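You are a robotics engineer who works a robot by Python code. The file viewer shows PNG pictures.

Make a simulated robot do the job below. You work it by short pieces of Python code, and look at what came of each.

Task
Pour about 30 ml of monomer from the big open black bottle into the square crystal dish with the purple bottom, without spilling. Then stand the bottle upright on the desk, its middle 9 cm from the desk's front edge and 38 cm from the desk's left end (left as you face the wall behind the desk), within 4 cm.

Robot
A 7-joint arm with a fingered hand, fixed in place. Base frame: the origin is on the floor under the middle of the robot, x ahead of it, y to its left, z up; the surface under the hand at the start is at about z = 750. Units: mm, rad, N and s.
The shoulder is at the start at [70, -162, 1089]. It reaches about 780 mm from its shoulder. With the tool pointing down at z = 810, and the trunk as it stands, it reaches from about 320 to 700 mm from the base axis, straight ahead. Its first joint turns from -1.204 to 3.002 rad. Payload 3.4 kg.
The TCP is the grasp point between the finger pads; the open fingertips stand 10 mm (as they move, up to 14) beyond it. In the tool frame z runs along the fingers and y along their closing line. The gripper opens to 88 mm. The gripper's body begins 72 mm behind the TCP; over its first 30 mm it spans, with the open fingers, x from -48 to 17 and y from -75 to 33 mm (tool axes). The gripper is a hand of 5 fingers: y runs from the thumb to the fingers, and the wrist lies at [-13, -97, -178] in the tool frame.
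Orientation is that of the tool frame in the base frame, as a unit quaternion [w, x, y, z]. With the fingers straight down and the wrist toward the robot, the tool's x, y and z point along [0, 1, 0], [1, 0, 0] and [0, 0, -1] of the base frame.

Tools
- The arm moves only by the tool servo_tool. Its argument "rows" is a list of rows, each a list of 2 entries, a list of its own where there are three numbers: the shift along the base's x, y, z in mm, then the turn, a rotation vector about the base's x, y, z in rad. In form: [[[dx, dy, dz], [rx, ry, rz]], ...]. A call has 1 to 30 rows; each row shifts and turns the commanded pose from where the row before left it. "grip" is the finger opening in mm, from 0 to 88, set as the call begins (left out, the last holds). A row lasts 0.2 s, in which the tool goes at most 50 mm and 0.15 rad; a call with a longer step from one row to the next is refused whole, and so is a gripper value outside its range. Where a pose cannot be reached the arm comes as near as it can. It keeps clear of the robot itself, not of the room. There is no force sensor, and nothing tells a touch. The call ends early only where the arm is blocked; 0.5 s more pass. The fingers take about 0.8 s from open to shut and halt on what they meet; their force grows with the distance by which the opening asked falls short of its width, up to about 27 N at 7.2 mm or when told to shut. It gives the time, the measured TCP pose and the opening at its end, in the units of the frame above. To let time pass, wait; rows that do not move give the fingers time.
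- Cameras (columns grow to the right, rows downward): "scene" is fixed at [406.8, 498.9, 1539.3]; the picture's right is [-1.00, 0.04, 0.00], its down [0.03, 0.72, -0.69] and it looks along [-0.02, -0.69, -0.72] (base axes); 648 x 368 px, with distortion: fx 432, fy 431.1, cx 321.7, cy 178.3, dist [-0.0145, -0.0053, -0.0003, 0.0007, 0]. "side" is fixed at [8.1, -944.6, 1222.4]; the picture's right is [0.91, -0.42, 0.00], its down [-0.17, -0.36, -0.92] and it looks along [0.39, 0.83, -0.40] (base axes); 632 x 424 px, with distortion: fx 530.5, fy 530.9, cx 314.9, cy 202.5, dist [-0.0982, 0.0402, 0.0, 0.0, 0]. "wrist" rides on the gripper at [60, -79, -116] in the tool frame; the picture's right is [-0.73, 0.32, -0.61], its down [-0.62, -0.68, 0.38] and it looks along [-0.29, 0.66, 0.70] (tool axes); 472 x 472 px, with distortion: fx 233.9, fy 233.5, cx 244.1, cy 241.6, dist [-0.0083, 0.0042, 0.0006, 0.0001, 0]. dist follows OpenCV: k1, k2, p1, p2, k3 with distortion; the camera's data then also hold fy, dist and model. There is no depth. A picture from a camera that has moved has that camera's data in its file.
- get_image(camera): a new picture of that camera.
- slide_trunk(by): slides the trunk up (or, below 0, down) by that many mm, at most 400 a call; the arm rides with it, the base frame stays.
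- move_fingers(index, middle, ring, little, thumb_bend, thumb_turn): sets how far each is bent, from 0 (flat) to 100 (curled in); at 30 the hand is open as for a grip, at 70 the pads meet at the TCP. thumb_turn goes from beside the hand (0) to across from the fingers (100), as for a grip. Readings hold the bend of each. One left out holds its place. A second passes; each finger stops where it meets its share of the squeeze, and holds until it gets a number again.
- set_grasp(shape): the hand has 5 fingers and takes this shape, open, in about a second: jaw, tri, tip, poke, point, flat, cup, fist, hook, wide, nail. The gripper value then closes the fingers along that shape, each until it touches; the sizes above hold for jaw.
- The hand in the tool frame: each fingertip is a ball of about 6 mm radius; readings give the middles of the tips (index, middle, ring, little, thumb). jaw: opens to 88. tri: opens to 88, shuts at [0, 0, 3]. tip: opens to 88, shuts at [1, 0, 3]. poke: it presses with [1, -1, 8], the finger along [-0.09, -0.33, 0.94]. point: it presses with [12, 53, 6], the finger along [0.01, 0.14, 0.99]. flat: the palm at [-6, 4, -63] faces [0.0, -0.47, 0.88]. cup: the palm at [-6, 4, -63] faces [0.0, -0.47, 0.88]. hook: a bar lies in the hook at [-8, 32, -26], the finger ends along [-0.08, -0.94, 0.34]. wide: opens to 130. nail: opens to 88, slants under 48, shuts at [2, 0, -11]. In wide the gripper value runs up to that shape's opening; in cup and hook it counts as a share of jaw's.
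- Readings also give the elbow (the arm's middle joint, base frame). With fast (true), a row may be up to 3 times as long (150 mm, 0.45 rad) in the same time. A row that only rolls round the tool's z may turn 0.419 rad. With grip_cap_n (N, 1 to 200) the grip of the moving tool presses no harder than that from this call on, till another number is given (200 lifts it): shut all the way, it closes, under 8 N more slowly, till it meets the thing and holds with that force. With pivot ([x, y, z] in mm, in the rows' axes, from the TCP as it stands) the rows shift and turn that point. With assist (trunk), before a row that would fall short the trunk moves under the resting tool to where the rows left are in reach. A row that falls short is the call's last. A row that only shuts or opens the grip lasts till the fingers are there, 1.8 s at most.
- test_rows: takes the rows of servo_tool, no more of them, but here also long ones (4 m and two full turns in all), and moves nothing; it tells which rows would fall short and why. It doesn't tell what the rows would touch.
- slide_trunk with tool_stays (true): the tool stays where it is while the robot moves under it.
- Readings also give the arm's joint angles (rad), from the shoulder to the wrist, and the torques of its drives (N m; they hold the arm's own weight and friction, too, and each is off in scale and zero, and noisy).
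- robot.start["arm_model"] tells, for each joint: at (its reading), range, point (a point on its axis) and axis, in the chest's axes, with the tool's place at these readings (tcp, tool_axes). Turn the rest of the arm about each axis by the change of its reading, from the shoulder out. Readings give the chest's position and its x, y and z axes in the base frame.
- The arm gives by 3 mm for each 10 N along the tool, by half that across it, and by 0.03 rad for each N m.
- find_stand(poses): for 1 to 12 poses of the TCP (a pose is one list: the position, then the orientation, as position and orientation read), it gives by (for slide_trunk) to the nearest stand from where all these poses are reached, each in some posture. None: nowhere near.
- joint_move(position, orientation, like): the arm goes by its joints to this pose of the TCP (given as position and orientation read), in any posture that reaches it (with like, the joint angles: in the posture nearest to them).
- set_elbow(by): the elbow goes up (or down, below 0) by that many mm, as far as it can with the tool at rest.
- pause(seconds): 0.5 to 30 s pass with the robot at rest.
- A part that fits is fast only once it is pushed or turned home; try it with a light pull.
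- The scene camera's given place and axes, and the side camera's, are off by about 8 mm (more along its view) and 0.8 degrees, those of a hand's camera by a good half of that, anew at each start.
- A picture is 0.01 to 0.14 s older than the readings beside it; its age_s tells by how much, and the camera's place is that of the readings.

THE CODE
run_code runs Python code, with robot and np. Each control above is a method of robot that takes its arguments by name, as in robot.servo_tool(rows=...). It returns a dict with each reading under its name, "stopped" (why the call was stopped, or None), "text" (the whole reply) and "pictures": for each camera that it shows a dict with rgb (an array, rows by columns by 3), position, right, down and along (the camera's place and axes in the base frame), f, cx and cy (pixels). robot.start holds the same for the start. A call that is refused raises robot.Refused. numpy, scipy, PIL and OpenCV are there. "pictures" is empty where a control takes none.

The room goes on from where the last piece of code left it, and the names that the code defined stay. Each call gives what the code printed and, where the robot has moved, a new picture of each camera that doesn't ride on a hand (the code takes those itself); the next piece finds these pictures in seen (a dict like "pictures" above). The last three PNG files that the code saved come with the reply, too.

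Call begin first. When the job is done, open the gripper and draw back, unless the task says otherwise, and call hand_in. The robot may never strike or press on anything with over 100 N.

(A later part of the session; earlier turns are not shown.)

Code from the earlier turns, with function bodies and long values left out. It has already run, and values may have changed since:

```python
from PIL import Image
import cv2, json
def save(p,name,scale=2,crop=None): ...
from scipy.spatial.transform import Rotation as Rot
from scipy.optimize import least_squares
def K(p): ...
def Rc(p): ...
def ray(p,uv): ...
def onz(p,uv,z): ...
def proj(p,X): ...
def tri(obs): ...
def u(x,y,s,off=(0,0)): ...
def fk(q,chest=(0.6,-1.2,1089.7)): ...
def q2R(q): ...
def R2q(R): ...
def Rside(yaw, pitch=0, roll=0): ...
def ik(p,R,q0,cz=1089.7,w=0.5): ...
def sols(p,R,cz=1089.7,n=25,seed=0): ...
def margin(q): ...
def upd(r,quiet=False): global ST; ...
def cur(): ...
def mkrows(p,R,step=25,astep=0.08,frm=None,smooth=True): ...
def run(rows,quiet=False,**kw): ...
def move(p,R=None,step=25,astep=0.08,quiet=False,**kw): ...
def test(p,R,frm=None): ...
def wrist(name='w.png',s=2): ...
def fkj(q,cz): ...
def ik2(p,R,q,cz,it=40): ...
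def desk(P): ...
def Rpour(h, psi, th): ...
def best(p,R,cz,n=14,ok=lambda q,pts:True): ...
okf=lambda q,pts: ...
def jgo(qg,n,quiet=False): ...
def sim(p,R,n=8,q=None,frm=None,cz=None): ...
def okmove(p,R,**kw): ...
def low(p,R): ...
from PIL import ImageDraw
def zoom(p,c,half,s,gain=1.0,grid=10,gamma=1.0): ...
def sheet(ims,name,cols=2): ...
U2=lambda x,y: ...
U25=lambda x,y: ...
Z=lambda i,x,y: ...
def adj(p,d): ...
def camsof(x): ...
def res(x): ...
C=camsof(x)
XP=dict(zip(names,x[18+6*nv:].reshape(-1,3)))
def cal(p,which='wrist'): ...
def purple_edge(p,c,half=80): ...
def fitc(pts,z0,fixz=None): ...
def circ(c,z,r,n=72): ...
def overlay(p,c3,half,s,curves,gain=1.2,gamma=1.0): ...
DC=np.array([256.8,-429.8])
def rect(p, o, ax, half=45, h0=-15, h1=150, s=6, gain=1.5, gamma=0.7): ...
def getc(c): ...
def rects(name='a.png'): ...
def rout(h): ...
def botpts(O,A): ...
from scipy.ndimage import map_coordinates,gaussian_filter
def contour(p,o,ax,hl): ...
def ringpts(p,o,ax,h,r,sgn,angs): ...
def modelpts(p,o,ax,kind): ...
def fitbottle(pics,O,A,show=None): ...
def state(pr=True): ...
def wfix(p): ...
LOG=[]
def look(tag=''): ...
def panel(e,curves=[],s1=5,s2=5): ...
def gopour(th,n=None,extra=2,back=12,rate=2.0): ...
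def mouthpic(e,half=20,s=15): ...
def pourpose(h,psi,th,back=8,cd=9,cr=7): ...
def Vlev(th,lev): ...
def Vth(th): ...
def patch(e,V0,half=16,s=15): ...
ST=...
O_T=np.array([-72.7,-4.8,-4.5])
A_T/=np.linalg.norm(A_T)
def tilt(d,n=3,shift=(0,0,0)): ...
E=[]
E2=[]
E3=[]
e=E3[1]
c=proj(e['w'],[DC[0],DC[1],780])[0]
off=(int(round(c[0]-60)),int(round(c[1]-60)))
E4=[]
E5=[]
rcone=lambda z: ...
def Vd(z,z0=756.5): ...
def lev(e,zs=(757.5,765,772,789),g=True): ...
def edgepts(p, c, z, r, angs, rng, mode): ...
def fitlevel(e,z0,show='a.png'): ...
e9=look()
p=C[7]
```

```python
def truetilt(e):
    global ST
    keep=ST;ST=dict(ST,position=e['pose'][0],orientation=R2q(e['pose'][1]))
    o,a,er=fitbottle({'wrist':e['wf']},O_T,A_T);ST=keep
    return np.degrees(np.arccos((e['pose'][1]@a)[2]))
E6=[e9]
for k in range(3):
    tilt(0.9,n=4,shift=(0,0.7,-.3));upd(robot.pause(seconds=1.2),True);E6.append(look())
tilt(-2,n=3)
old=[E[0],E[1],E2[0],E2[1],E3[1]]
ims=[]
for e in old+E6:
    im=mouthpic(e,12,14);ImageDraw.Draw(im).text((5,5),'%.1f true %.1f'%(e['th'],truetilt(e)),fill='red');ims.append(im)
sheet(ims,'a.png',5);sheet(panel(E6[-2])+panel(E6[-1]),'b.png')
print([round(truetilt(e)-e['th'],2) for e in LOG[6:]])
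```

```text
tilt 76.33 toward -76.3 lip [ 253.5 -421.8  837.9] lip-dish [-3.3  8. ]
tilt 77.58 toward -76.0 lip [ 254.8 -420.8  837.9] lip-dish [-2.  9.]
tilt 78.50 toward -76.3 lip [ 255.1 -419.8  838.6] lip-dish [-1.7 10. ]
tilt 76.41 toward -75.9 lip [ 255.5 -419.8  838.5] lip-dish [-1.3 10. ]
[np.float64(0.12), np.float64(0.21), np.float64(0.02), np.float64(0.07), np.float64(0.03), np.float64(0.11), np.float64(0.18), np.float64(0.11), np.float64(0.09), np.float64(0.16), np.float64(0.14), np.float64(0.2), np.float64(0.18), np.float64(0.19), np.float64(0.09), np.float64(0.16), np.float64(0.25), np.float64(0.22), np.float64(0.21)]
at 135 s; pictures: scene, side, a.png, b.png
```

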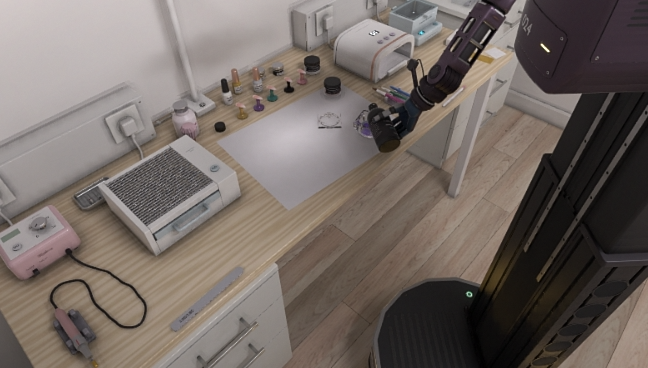

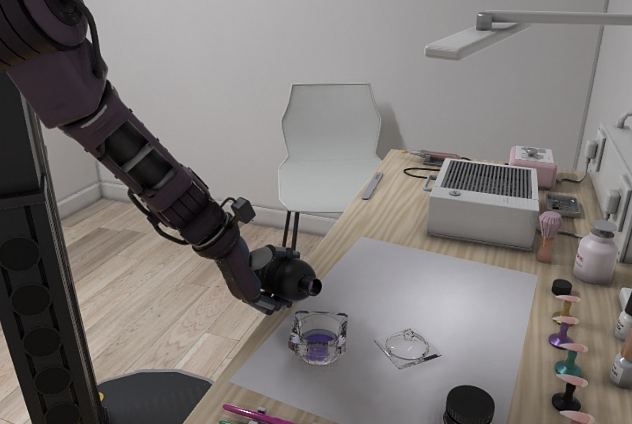

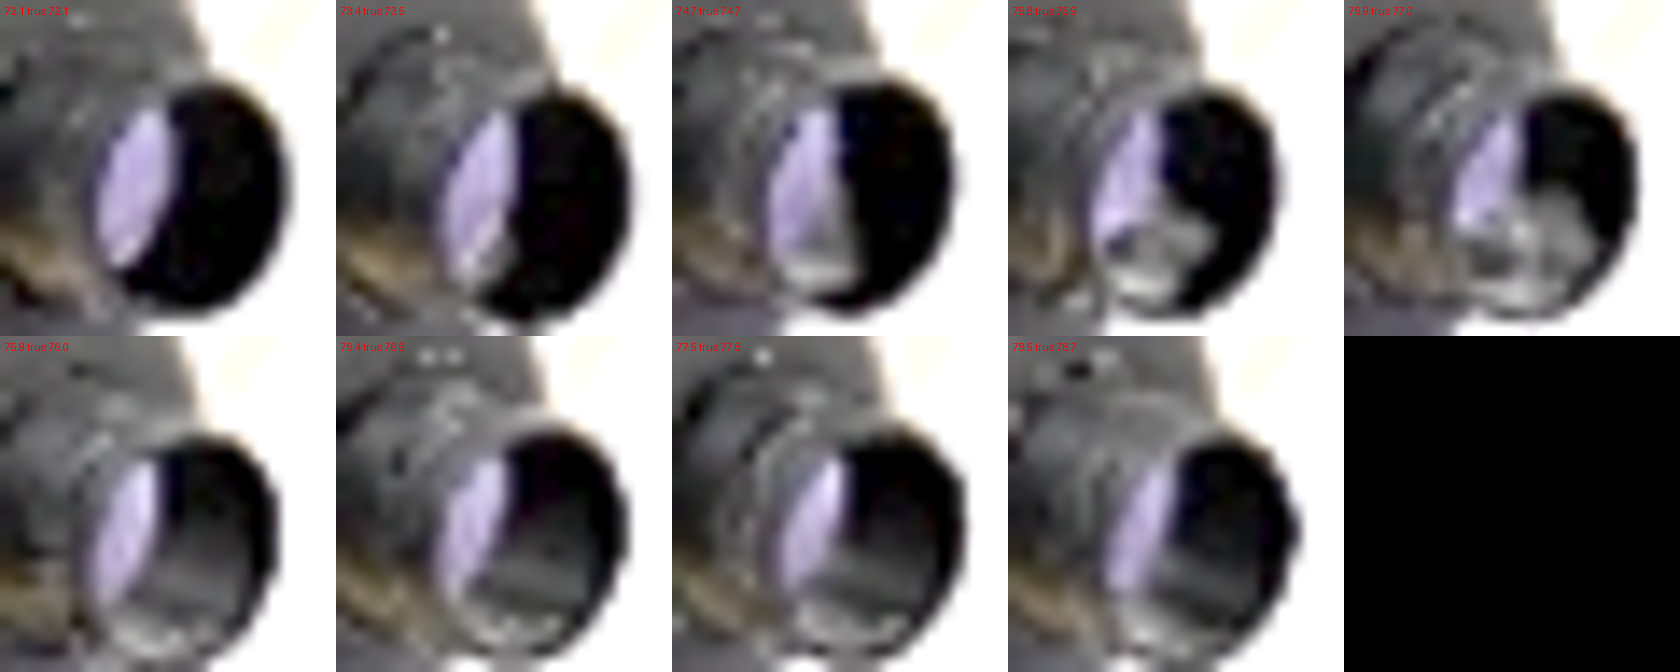

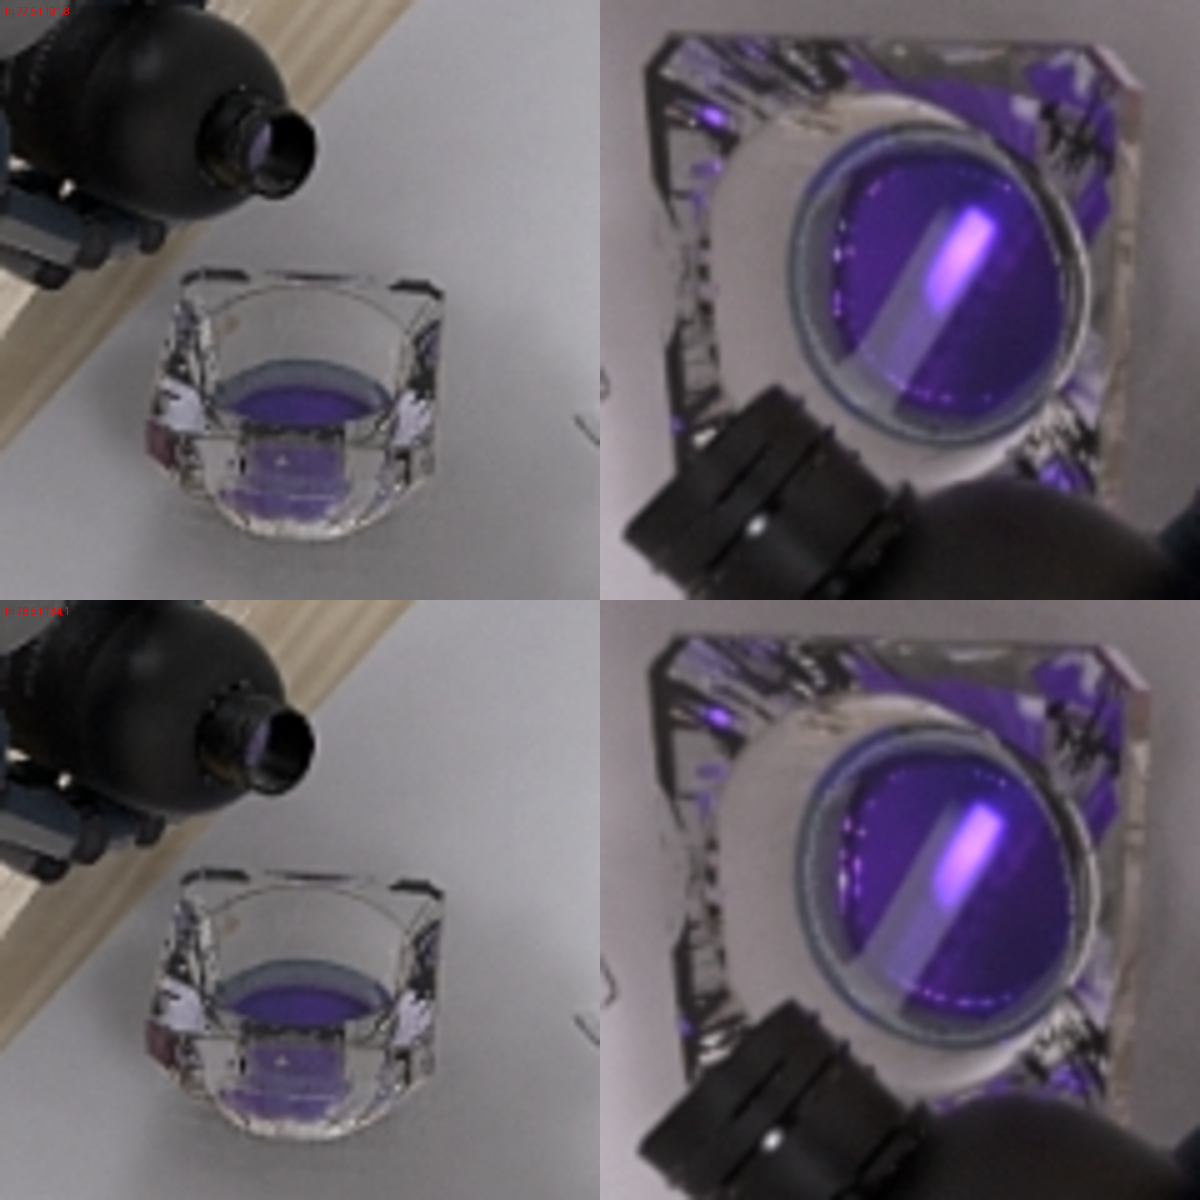

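```python
E7=[]
tilt(2.4,n=3,shift=(0,0,-1.2));tilt(2.5,n=5,shift=(0,0,-1.2));E7.append(look())
upd(robot.pause(seconds=1.3),True);E7.append(look());upd(robot.pause(seconds=1.2),True);E7.append(look())
tilt(-4.3,n=4,shift=(0,0,2));upd(robot.pause(seconds=3.0),True);E7.append(look())
sheet(sum([panel(e,s1=4,s2=4) for e in E7[:3]],[]),'b.png');_=fitlevel(E7[3],772)
```

```text
tilt 78.62 toward -76.3 lip [ 254.6 -419.5  837.7] lip-dish [-2.2 10.3]
tilt 81.23 toward -76.3 lip [ 254.5 -419.9  836.1] lip-dish [-2.3  9.9]
tilt 76.97 toward -76.3 lip [ 254.6 -419.9  839.6] lip-dish [-2.2  9.9]
free z,r [768.942  28.634] cone r 25.71 rms 0.85 | on cone: wrist,side [772.81 770.93] | wrist free centre [-0.331 -1.424] 27.62
at 144 s; pictures: scene, side, b.png, a.png
```

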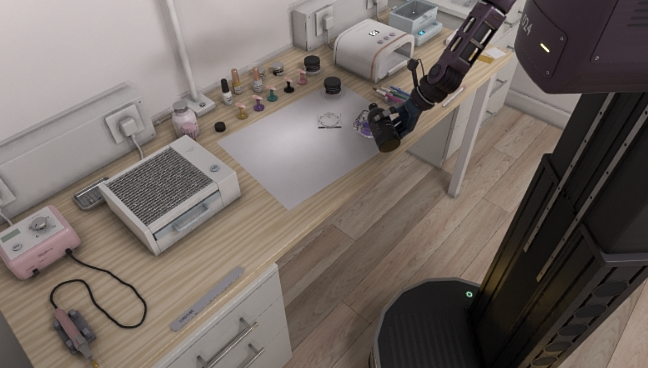

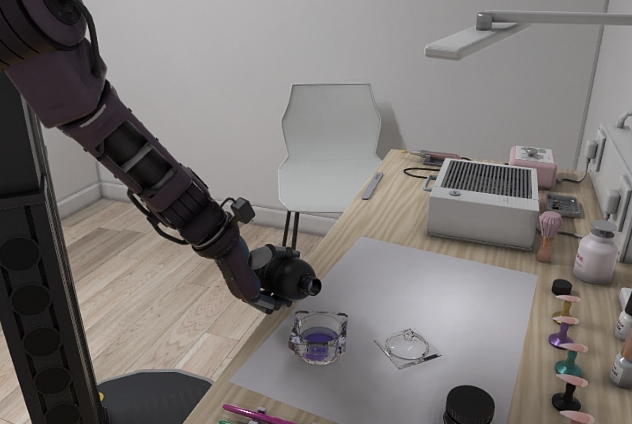

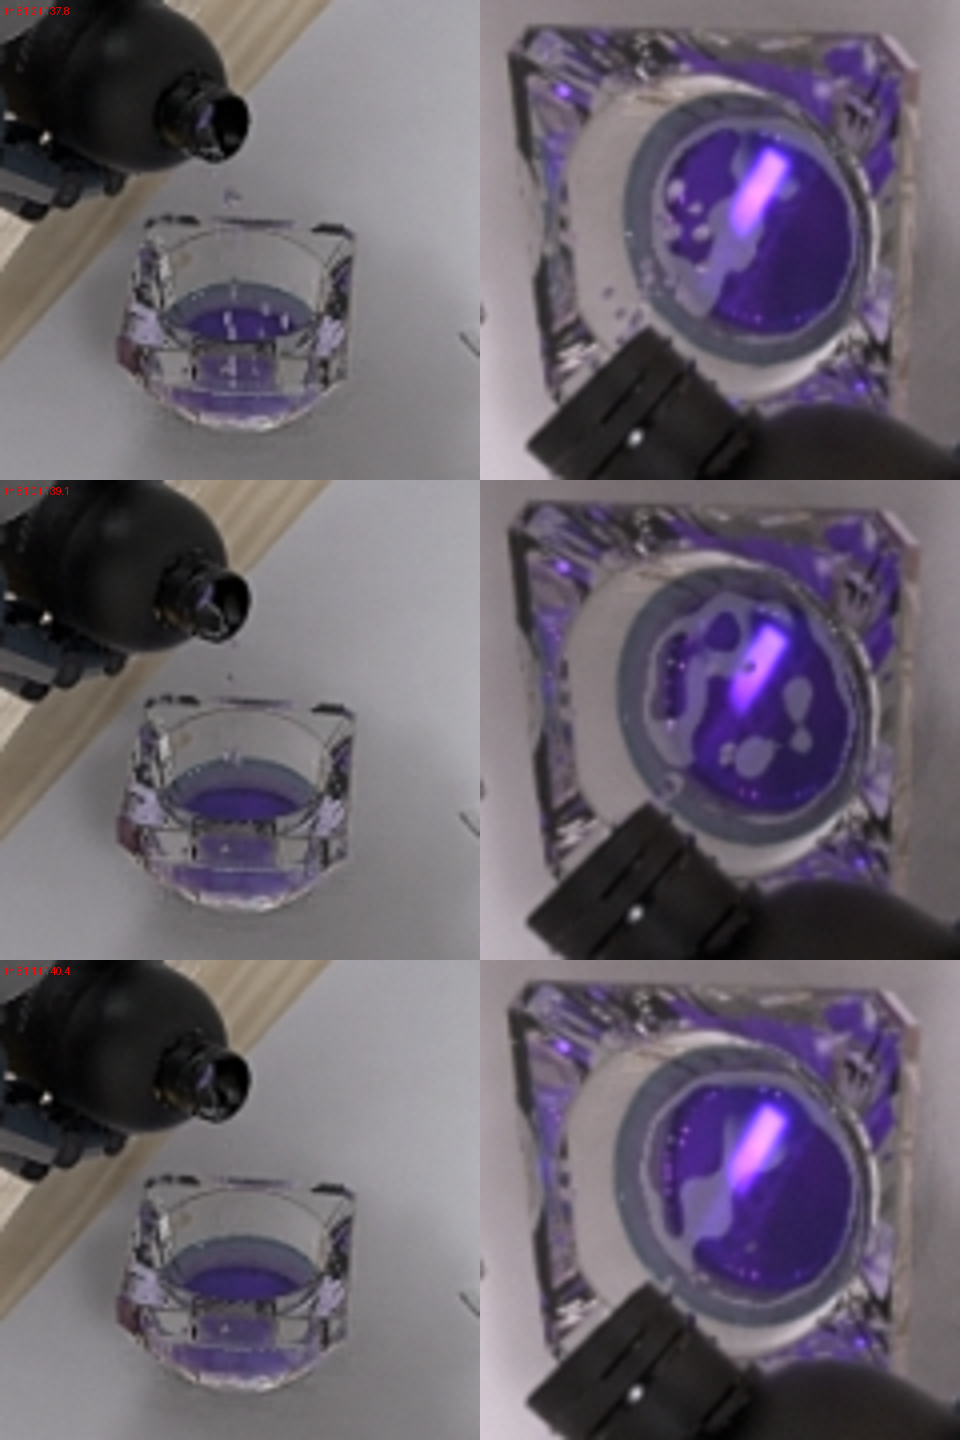

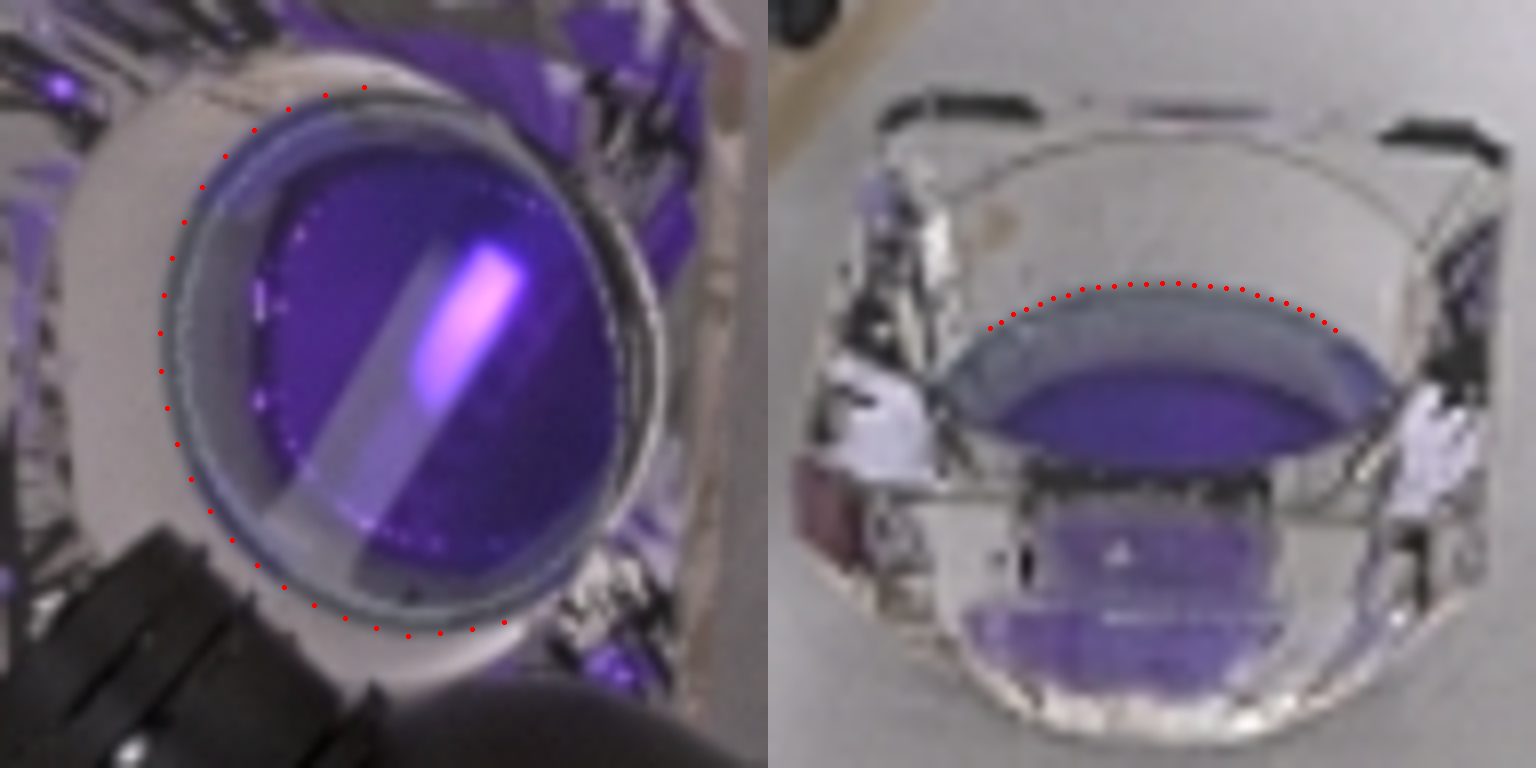

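```python
E8=[]
tilt(2.6,n=3,shift=(0,-1,-1.8));tilt(1.9,n=5,shift=(0,-1,-1.2));E8.append(look())
upd(robot.pause(seconds=1.3),True);E8.append(look());upd(robot.pause(seconds=1.2),True);E8.append(look())
tilt(-4.3,n=4,shift=(0,0,2));upd(robot.pause(seconds=3.0),True);E8.append(look())
sheet(sum([panel(e,s1=4,s2=4) for e in E8[:3]],[]),'b.png');_=fitlevel(E8[3],773)
```

```text
tilt 79.39 toward -76.1 lip [ 253.6 -419.8  836.6] lip-dish [-3.2 10. ]
tilt 81.53 toward -76.2 lip [ 256.  -421.7  837.1] lip-dish [-0.8  8.1]
tilt 77.10 toward -76.1 lip [ 255.5 -421.9  837.4] lip-dish [-1.3  7.9]
free z,r [771.74   27.757] cone r 26.32 rms 0.28 | on cone: wrist,side [773.68 772.77] | wrist free centre [-0.804 -0.055] 27.73
at 154 s; pictures: scene, side, b.png, a.png
```

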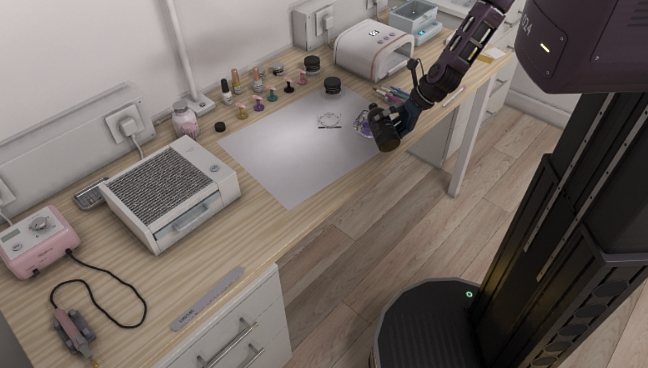

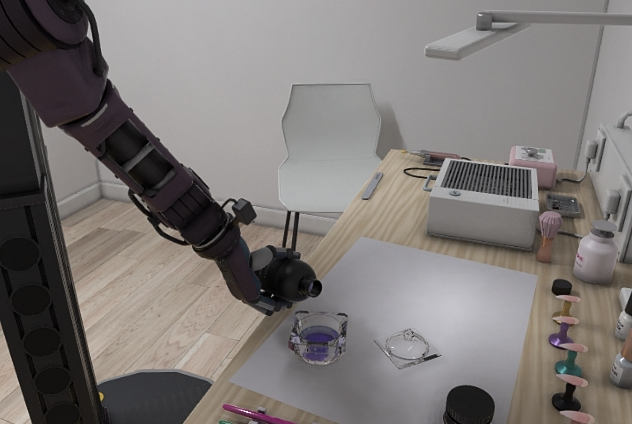

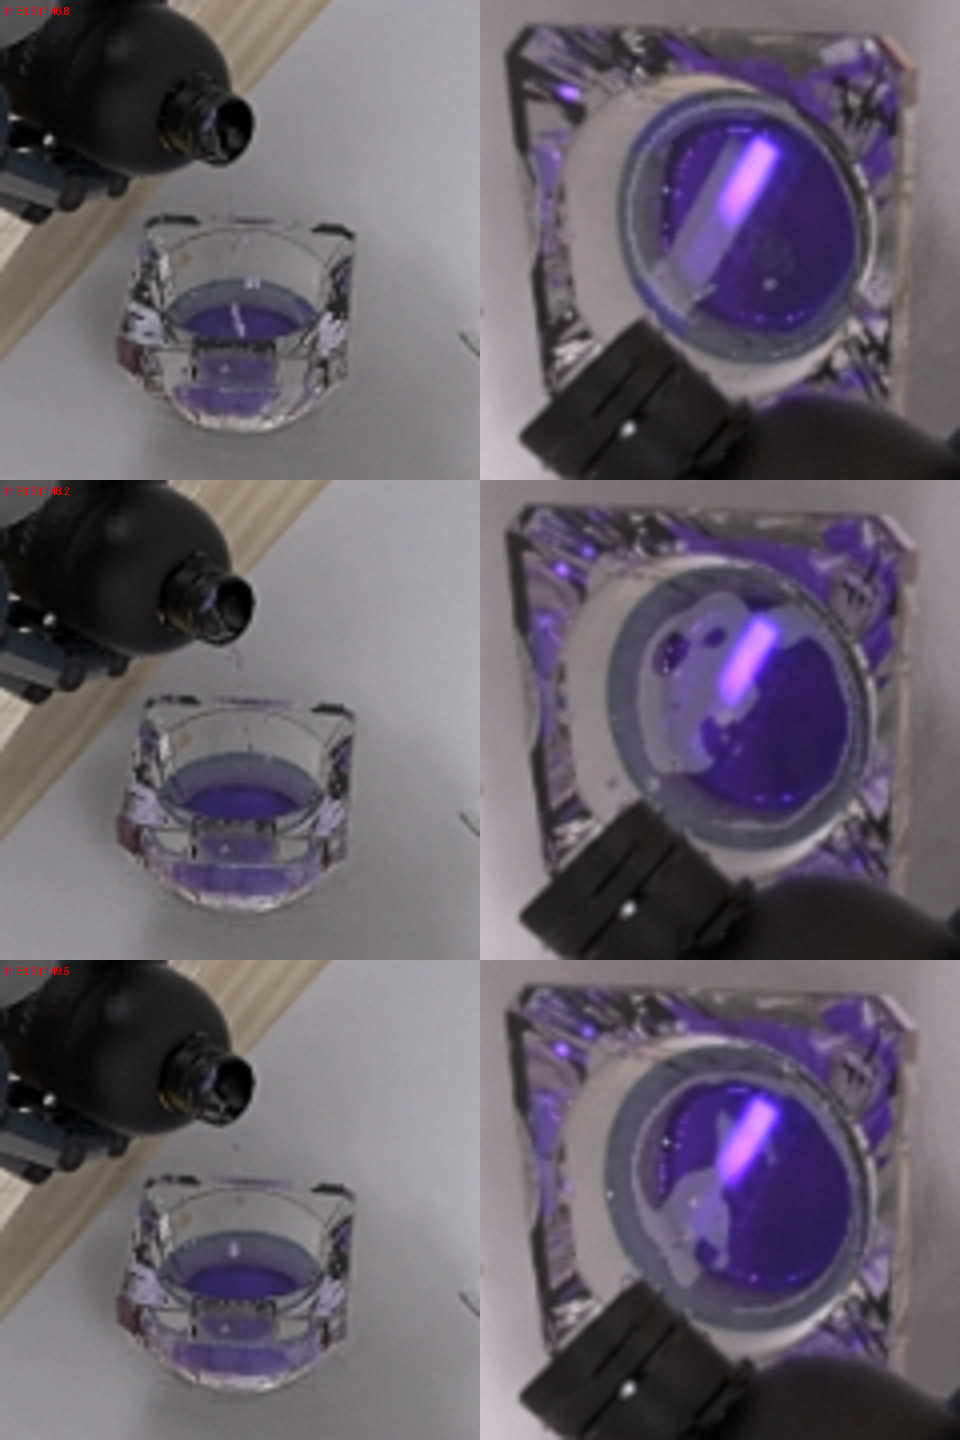

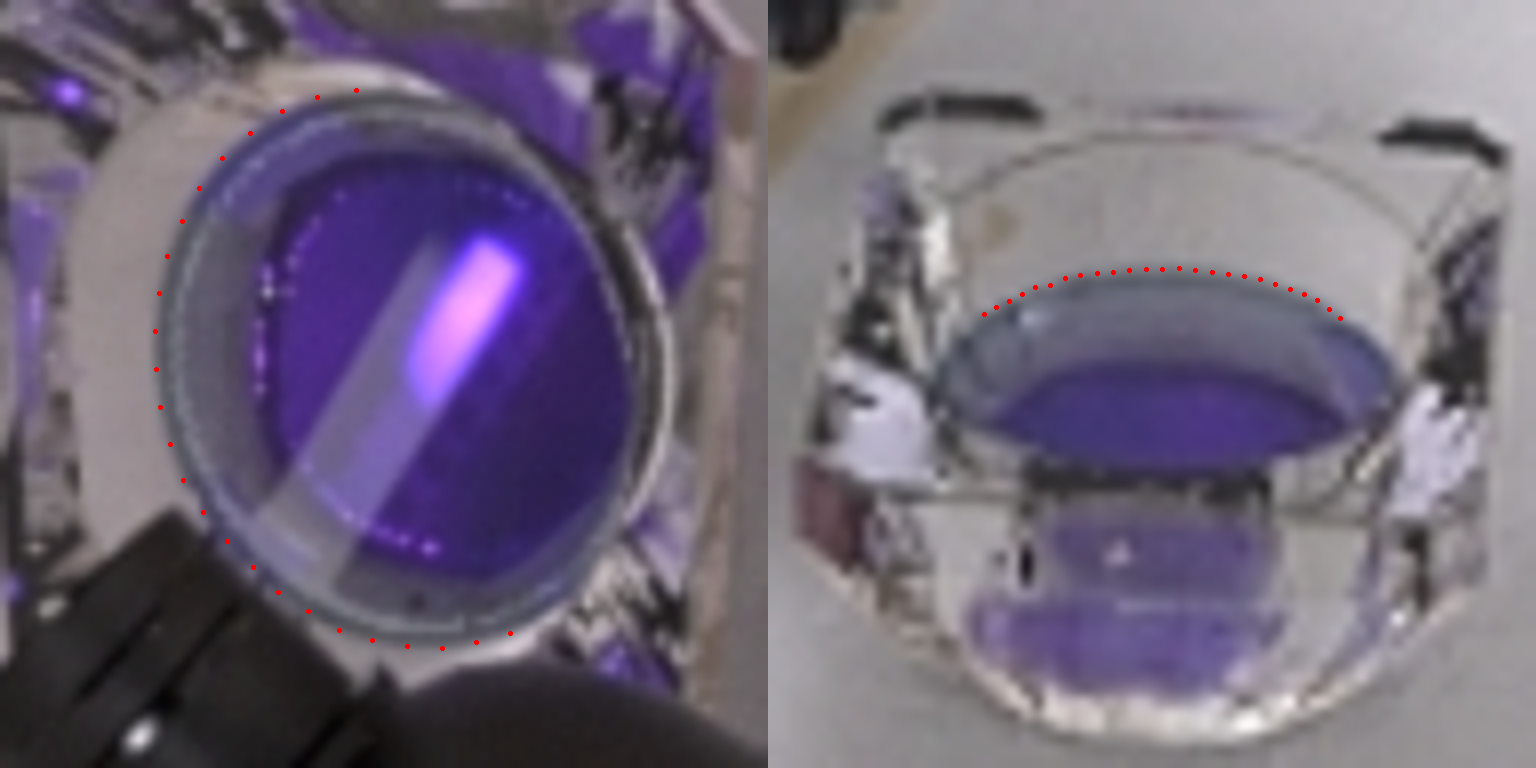

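```python
gopour(66,extra=4,back=10,rate=1.2);upd(robot.pause(seconds=1.5),True)
gopour(48,extra=8,back=10,rate=1.5);ea=look()
gopour(25,extra=12,back=10,rate=2);upd(robot.pause(seconds=1.5),True);eb=look()
save(ea['w'],'w1.png');overlay(eb['s'],[DC[0],DC[1],800],110,5,[],1.1).save('a.png')
o,a,er=fitbottle({'wrist':eb['wf']},O_T,A_T);print(o,np.degrees(a[1:]),er)
```

```text
t 156.3 pos [244.7, -361.5, 835.3] stop None gap 42.9 
  q [-0.661, 0.888, -0.443, 1.663, 2.363, 0.536, 1.173] elbow [-35.1, -393.2, 1186.6] chest z 1363.4
tilt 65.72 toward -75.0 lip [ 253.4 -419.9  854.7] lip-dish [-3.4  9.9]
t 160.9 pos [248.3, -369.8, 842.7] stop None gap 42.8 
  q [-0.635, 0.766, -0.44, 1.614, 2.164, 0.77, 1.061] elbow [-43.6, -366.8, 1164.2] chest z 1363.3
tilt 47.97 toward -75.2 lip [ 254.6 -419.7  879.1] lip-dish [-2.2 10.1]
t 164.0 pos [251.0, -388.2, 883.2] stop None gap 42.8 
  q [-0.639, 0.714, -0.431, 1.6, 1.915, 1.054, 0.96] elbow [-51.5, -355.8, 1154.0] chest z 1362.7
tilt 25.31 toward -75.2 lip [ 252.7 -420.9  936. ] lip-dish [-4.1  8.9]
[-72.554  -5.419  -4.179] [ 3.197 -3.123] 0.21545743398339906
at 165 s; pictures: scene, side, w1.png, a.png
```

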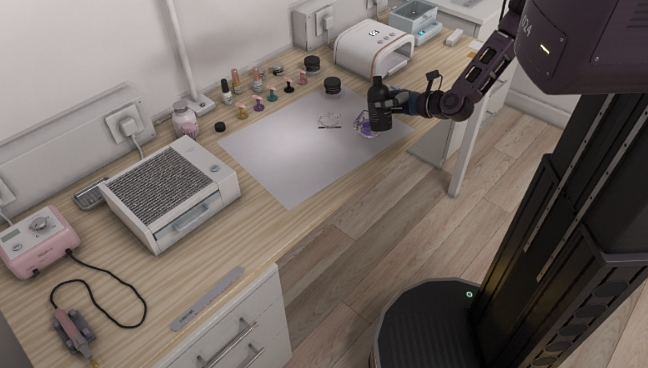

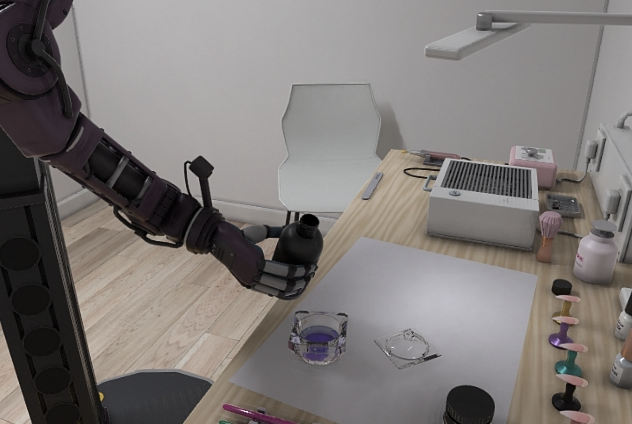

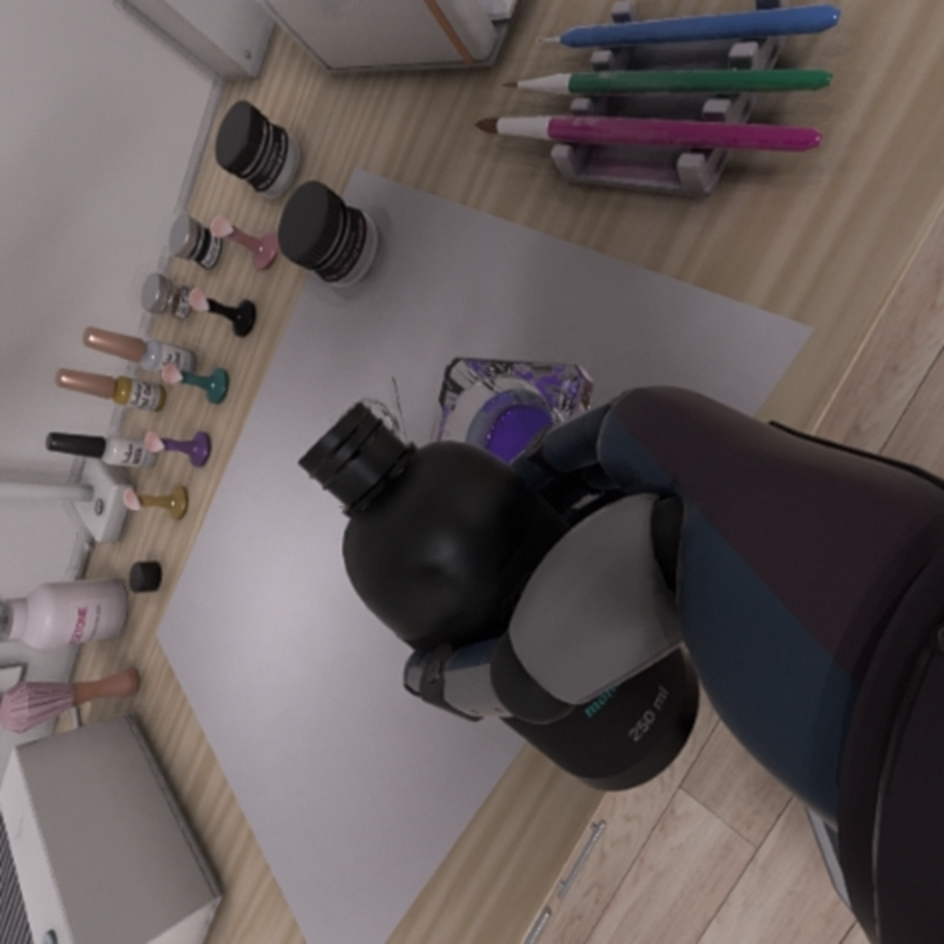

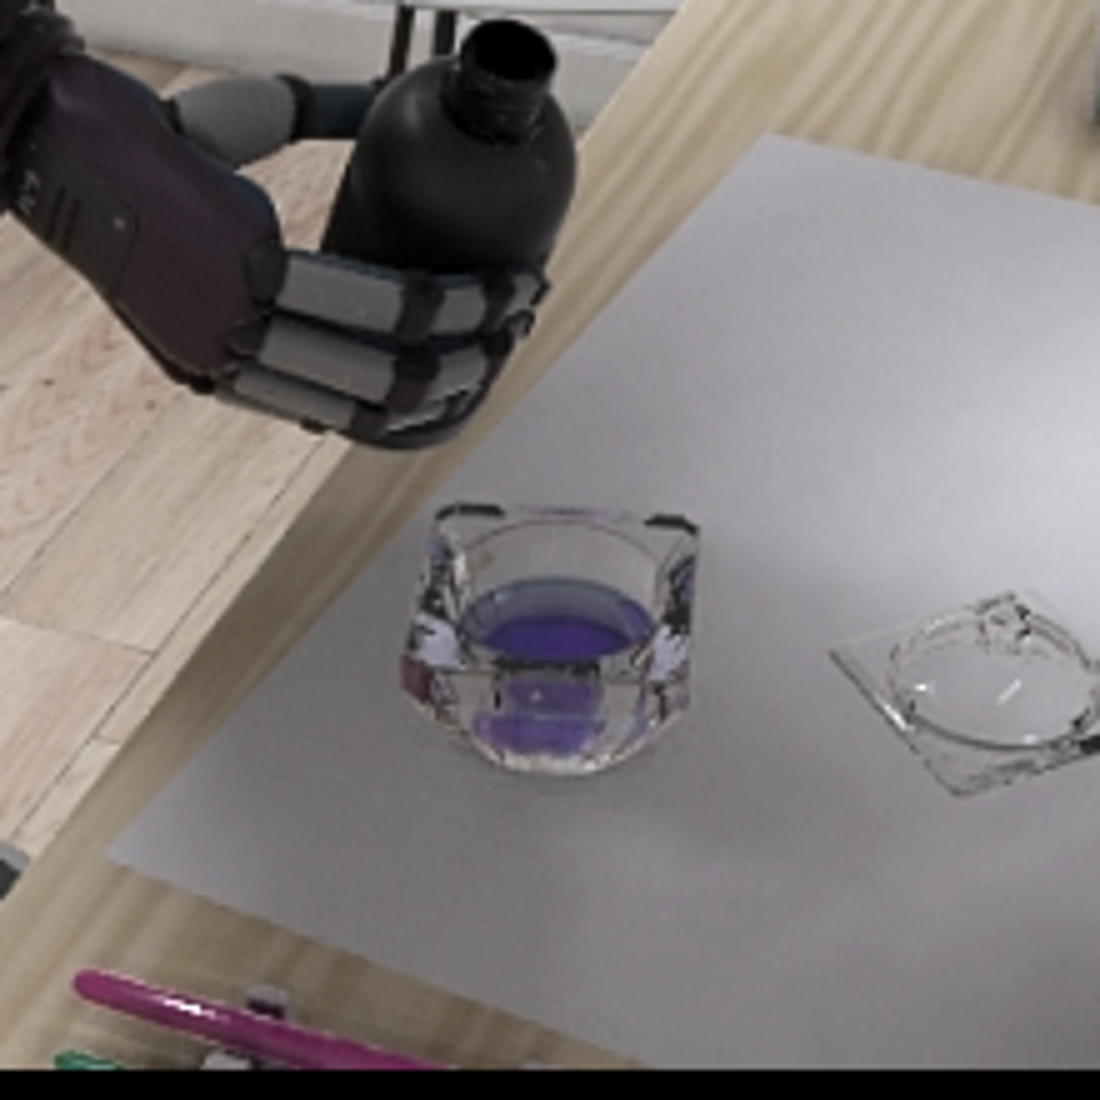

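```python
O_T=np.array([-72.6,-5.4,-4.2]);A_T=np.array([1,0.055,-0.052]);A_T/=np.linalg.norm(A_T)
fe=[onz(C[0],U2(*q),750) for q in [(94,155),(113,430),(155,940)]]+[onz(C[7],U2(*q),750) for q in [(619,10),(628,380),(640,720)]]+[onz(C[5],U2(*q),750) for q in [(592,10),(640,380),(697,760)]]+[onz(C['D'],U25(*q),750) for q in [(976,374),(720,712),(460,1058)]]
fe=np.array(fe)[:,:2];m=fe.mean(0);ua=np.linalg.svd(fe-m)[2][0];ua*=-np.sign(ua[0]);ub=np.array([-ua[1],ua[0]])
print(ua,ub,np.degrees(np.arctan2(*ua[::-1])),((fe-m)@ub).round(1))
le=np.array([onz(C[0],U2(*q),750) for q in [(94,155),(330,232),(430,268)]]+[onz(C['D'],U25(*q),750) for q in [(976,374),(1470,430)]]+[onz(C['S'],U25(*q),750) for q in [(0,775),(85,915)]])[:,:2]
print(((le-m)@ua).round(1))
FL=m+ua*np.median((le-m)@ua);print('FL',FL,XP['deskFL'])
def desk(P): d=np.array(P)[...,:2]-FL;return np.stack([d@ua,d@ub],-1)
TG=FL+380*ua+90*ub;print('target',TG)
for nm,ob in {'handle R':[(0,U2(392,557)),('S',U25(520,527))],'handle L':[(0,U2(366,470)),('S',U25(448,578))],'coll FL top':[(0,U2(388,397)),('S',U25(380,580))],'coll FR top':[('D',U25(1072,485)),('S',U25(590,432))],'file tip':[(0,U2(172,566)),('D',U25(912,498))],'file end':[(0,U2(141,354)),('S',U25(433,822))]}.items():
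    X,er=tri([(C[k],q) for k,q in ob]);print(nm,X.round(),desk(X).round(),er)
def topview(p,z=750,s=1.6):
    a=np.arange(-30,720,1/s);b=np.arange(420,-60,-1/s);P=FL+a[None,:,None]*ua+b[:,None,None]*ub;P=np.concatenate([P,np.full(P.shape[:2]+(1,),z)],2)
    q=proj(p,P.reshape(-1,3)).reshape(len(b),len(a),2).astype(np.float32);im=Image.fromarray(cv2.remap(np.asarray(p['rgb']).astype(np.uint8),q[...,0],q[...,1],cv2.INTER_CUBIC));d=ImageDraw.Draw(im)
    f=lambda a,b:((a+30)*s,(420-b)*s)
    d.line([f(0,420),f(0,0),f(720,0)],fill='red');d.ellipse([f(380-29,90+29),f(380+29,90-29)],outline='blue');return im
sheet([topview(C[0]),topview(C['S'])],'a.png',1)
```

```text
[-0.706 -0.709] [ 0.709 -0.706] -134.88657953304863 [ 2.2 -0.9 -1.4 -0.8  0.6 -0.6 -2.6 -0.6 -2.8  1.1  1.9  3.9]
[-600.3 -601.6 -595.6 -597.8 -605.8 -602.1 -600.8]
FL [830.529 294.647] [831.777 292.838 749.869]
target [626.127 -38.098]
handle R [ 657. -123.  796.] [419. 172.] [1.4, 1.4]
handle L [707. -63. 803.] [341. 165.] [0.4, 0.4]
coll FL top [749. -36. 842.] [292. 175.] [3.6, 3.6]
coll FR top [ 596. -200.  836.] [516. 183.] [0.9, 0.9]
file tip [575.   0. 751.] [389.  27.] [0.9, 0.9]
file end [695. 130. 752.] [213.  20.] [1.2, 1.2]
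at 165 s; pictures: a.png
```

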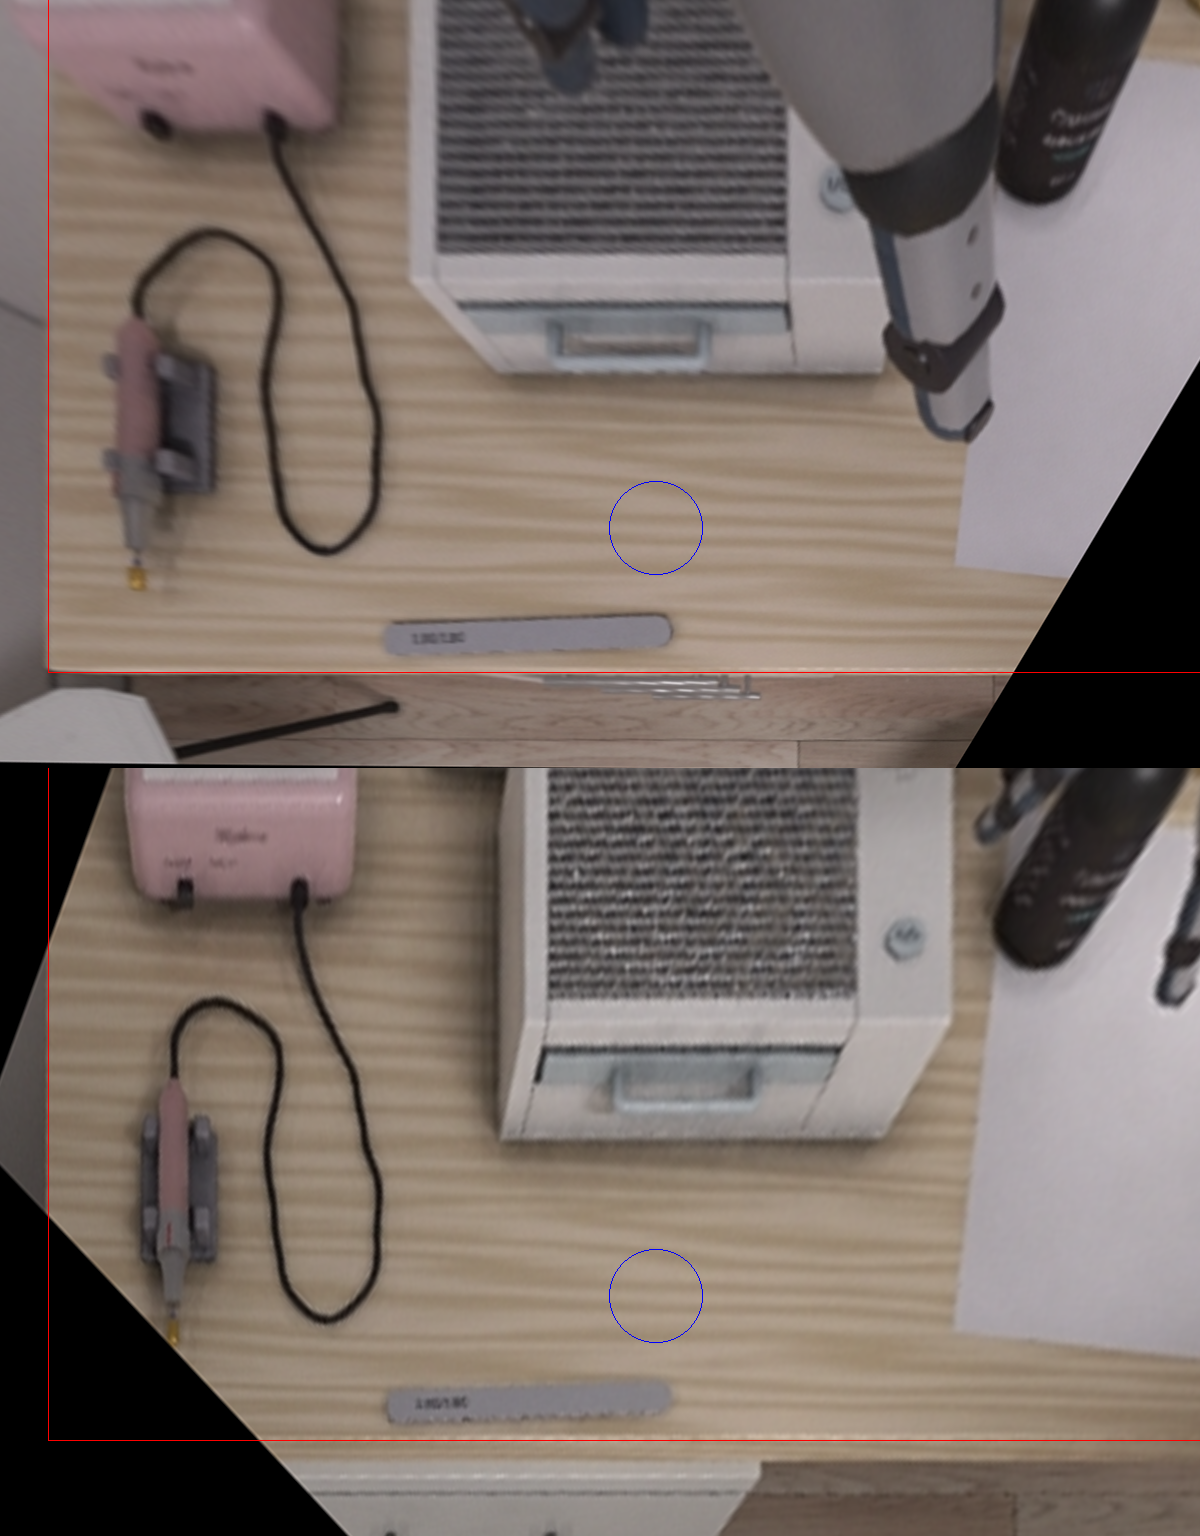

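```python
def Rup(yaw): return Rside(yaw)@Rot.align_vectors([[1,0,0]],[A_T])[0].as_matrix()
def pbase(B,R): return np.array(B,float)-R@O_T
R1=Rup(-30)
okmove(pbase((430,-310,835),R1),R1,step=12,astep=0.035)
upd(robot.slide_trunk(by=-150,tool_stays=True))
R2=Rup(-16)
q=sim(pbase((TG[0]-15,TG[1]+5,810),R2),R2,4)
sim(pbase((TG[0],TG[1],750),R2),R2,2,q=q,frm=(pbase((TG[0]-15,TG[1]+5,810),R2),R2))
```

```text
t 169.9 pos [440.1, -310.2, 906.8] stop None gap 42.8 
  q [-0.086, 0.492, -0.585, 1.21, 1.574, 1.052, 0.703] elbow [70.9, -294.8, 1083.1] chest z 1362.5
t 172.8 pos [438.9, -311.2, 908.5] stop None gap 42.7 
  q [-0.276, 0.719, -0.405, 1.95, 1.979, 1.089, 0.141] elbow [30.3, -357.3, 974.9] chest z 1213.3
   [-0.09  0.56 -0.53  1.85  1.96  1.05  0.03] 0.0 el [  71. -313.  943.] wr [ 291. -180.  893.]
   [ 0.08  0.39 -0.62  1.7   1.92  1.02 -0.03] 0.0 el [ 116. -265.  925.] wr [ 333. -121.  887.]
   [ 0.24  0.22 -0.7   1.47  1.87  0.99 -0.01] 0.0 el [ 163. -212.  922.] wr [375. -64. 880.]
   [ 0.41  0.04 -0.76  1.14  1.79  0.95  0.1 ] 0.0 el [ 212. -156.  938.] wr [418.  -6. 874.]
   [ 0.46  0.01 -0.8   0.93  1.71  0.95  0.29] 0.0 el [ 225. -144.  946.] wr [426.  -8. 844.]
   [ 0.55 -0.06 -0.86  0.61  1.62  0.96  0.54] 0.1 el [ 246. -121.  961.] wr [433. -11. 814.]
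at 173 s; pictures: scene, side
```

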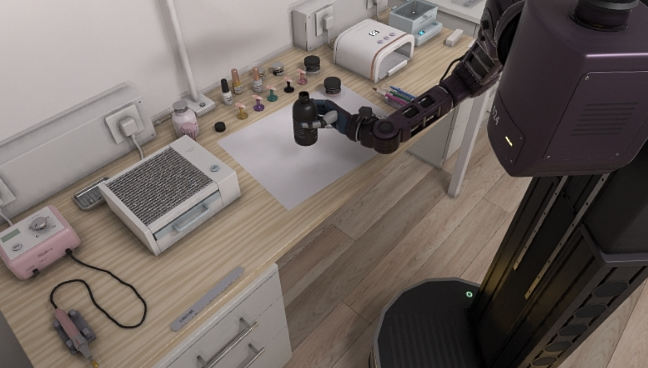

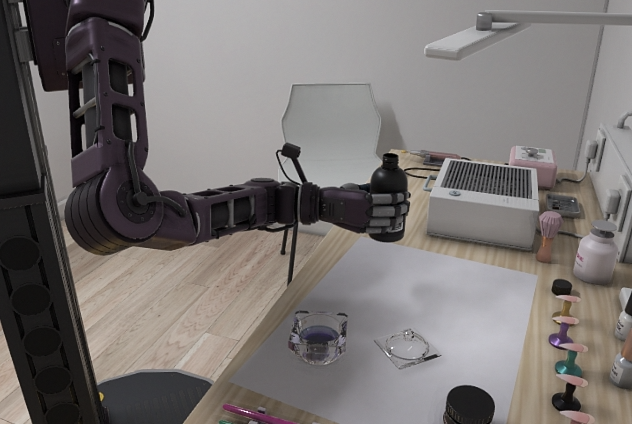

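```python
def dpt(a,b,z): return np.r_[FL+a*ua+b*ub,z]
Rm=Rup(-22)
okmove(pbase(dpt(560,75,830),Rm),Rm,step=14,astep=0.035)
upd(robot.slide_trunk(by=-35,tool_stays=True))
okmove(pbase(dpt(380,84,795),R2),R2,step=14,astep=0.035)
e=look();save(e['w'],'w1.png')
o,a,er=fitbottle({'wrist':e['wf']},O_T,A_T);print(o,np.degrees(a[1:]),er)
o2,a2,er=fitbottle({'wrist':e['wf'],'side':e['s']},O_T,A_T,'a.png');print(o2,np.degrees(a2[1:]),er)
pp,RR=cur();print(pp+RR@o,RR@a,desk(pp+RR@o))
```

```text
t 176.6 pos [495.9, -152.7, 899.7] stop None gap 42.4 
  q [-0.009, 0.389, -0.641, 1.812, 1.878, 1.061, -0.079] elbow [88.8, -263.4, 921.1] chest z 1213.9
t 178.0 pos [496.4, -153.7, 900.6] stop None gap 42.4 
  q [-0.003, 0.41, -0.623, 1.941, 1.967, 1.091, -0.213] elbow [92.4, -269.1, 889.1] chest z 1178.2
t 181.6 pos [629.7, -31.3, 867.1] stop None gap 42.5 
  q [0.431, 0.045, -0.749, 1.194, 1.852, 0.942, 0.014] elbow [218.9, -157.5, 904.9] chest z 1178.1
[-72.759  -5.768  -3.742] [ 3.341 -4.008] 0.23792211922510229
[-72.783  -5.818  -3.801] [ 3.523 -3.769] 0.2610095758069039
[621.73  -31.799 794.454] [-0.011 -0.017  1.   ] [378.639  82.439]
at 182 s; pictures: scene, side, w1.png, a.png
```

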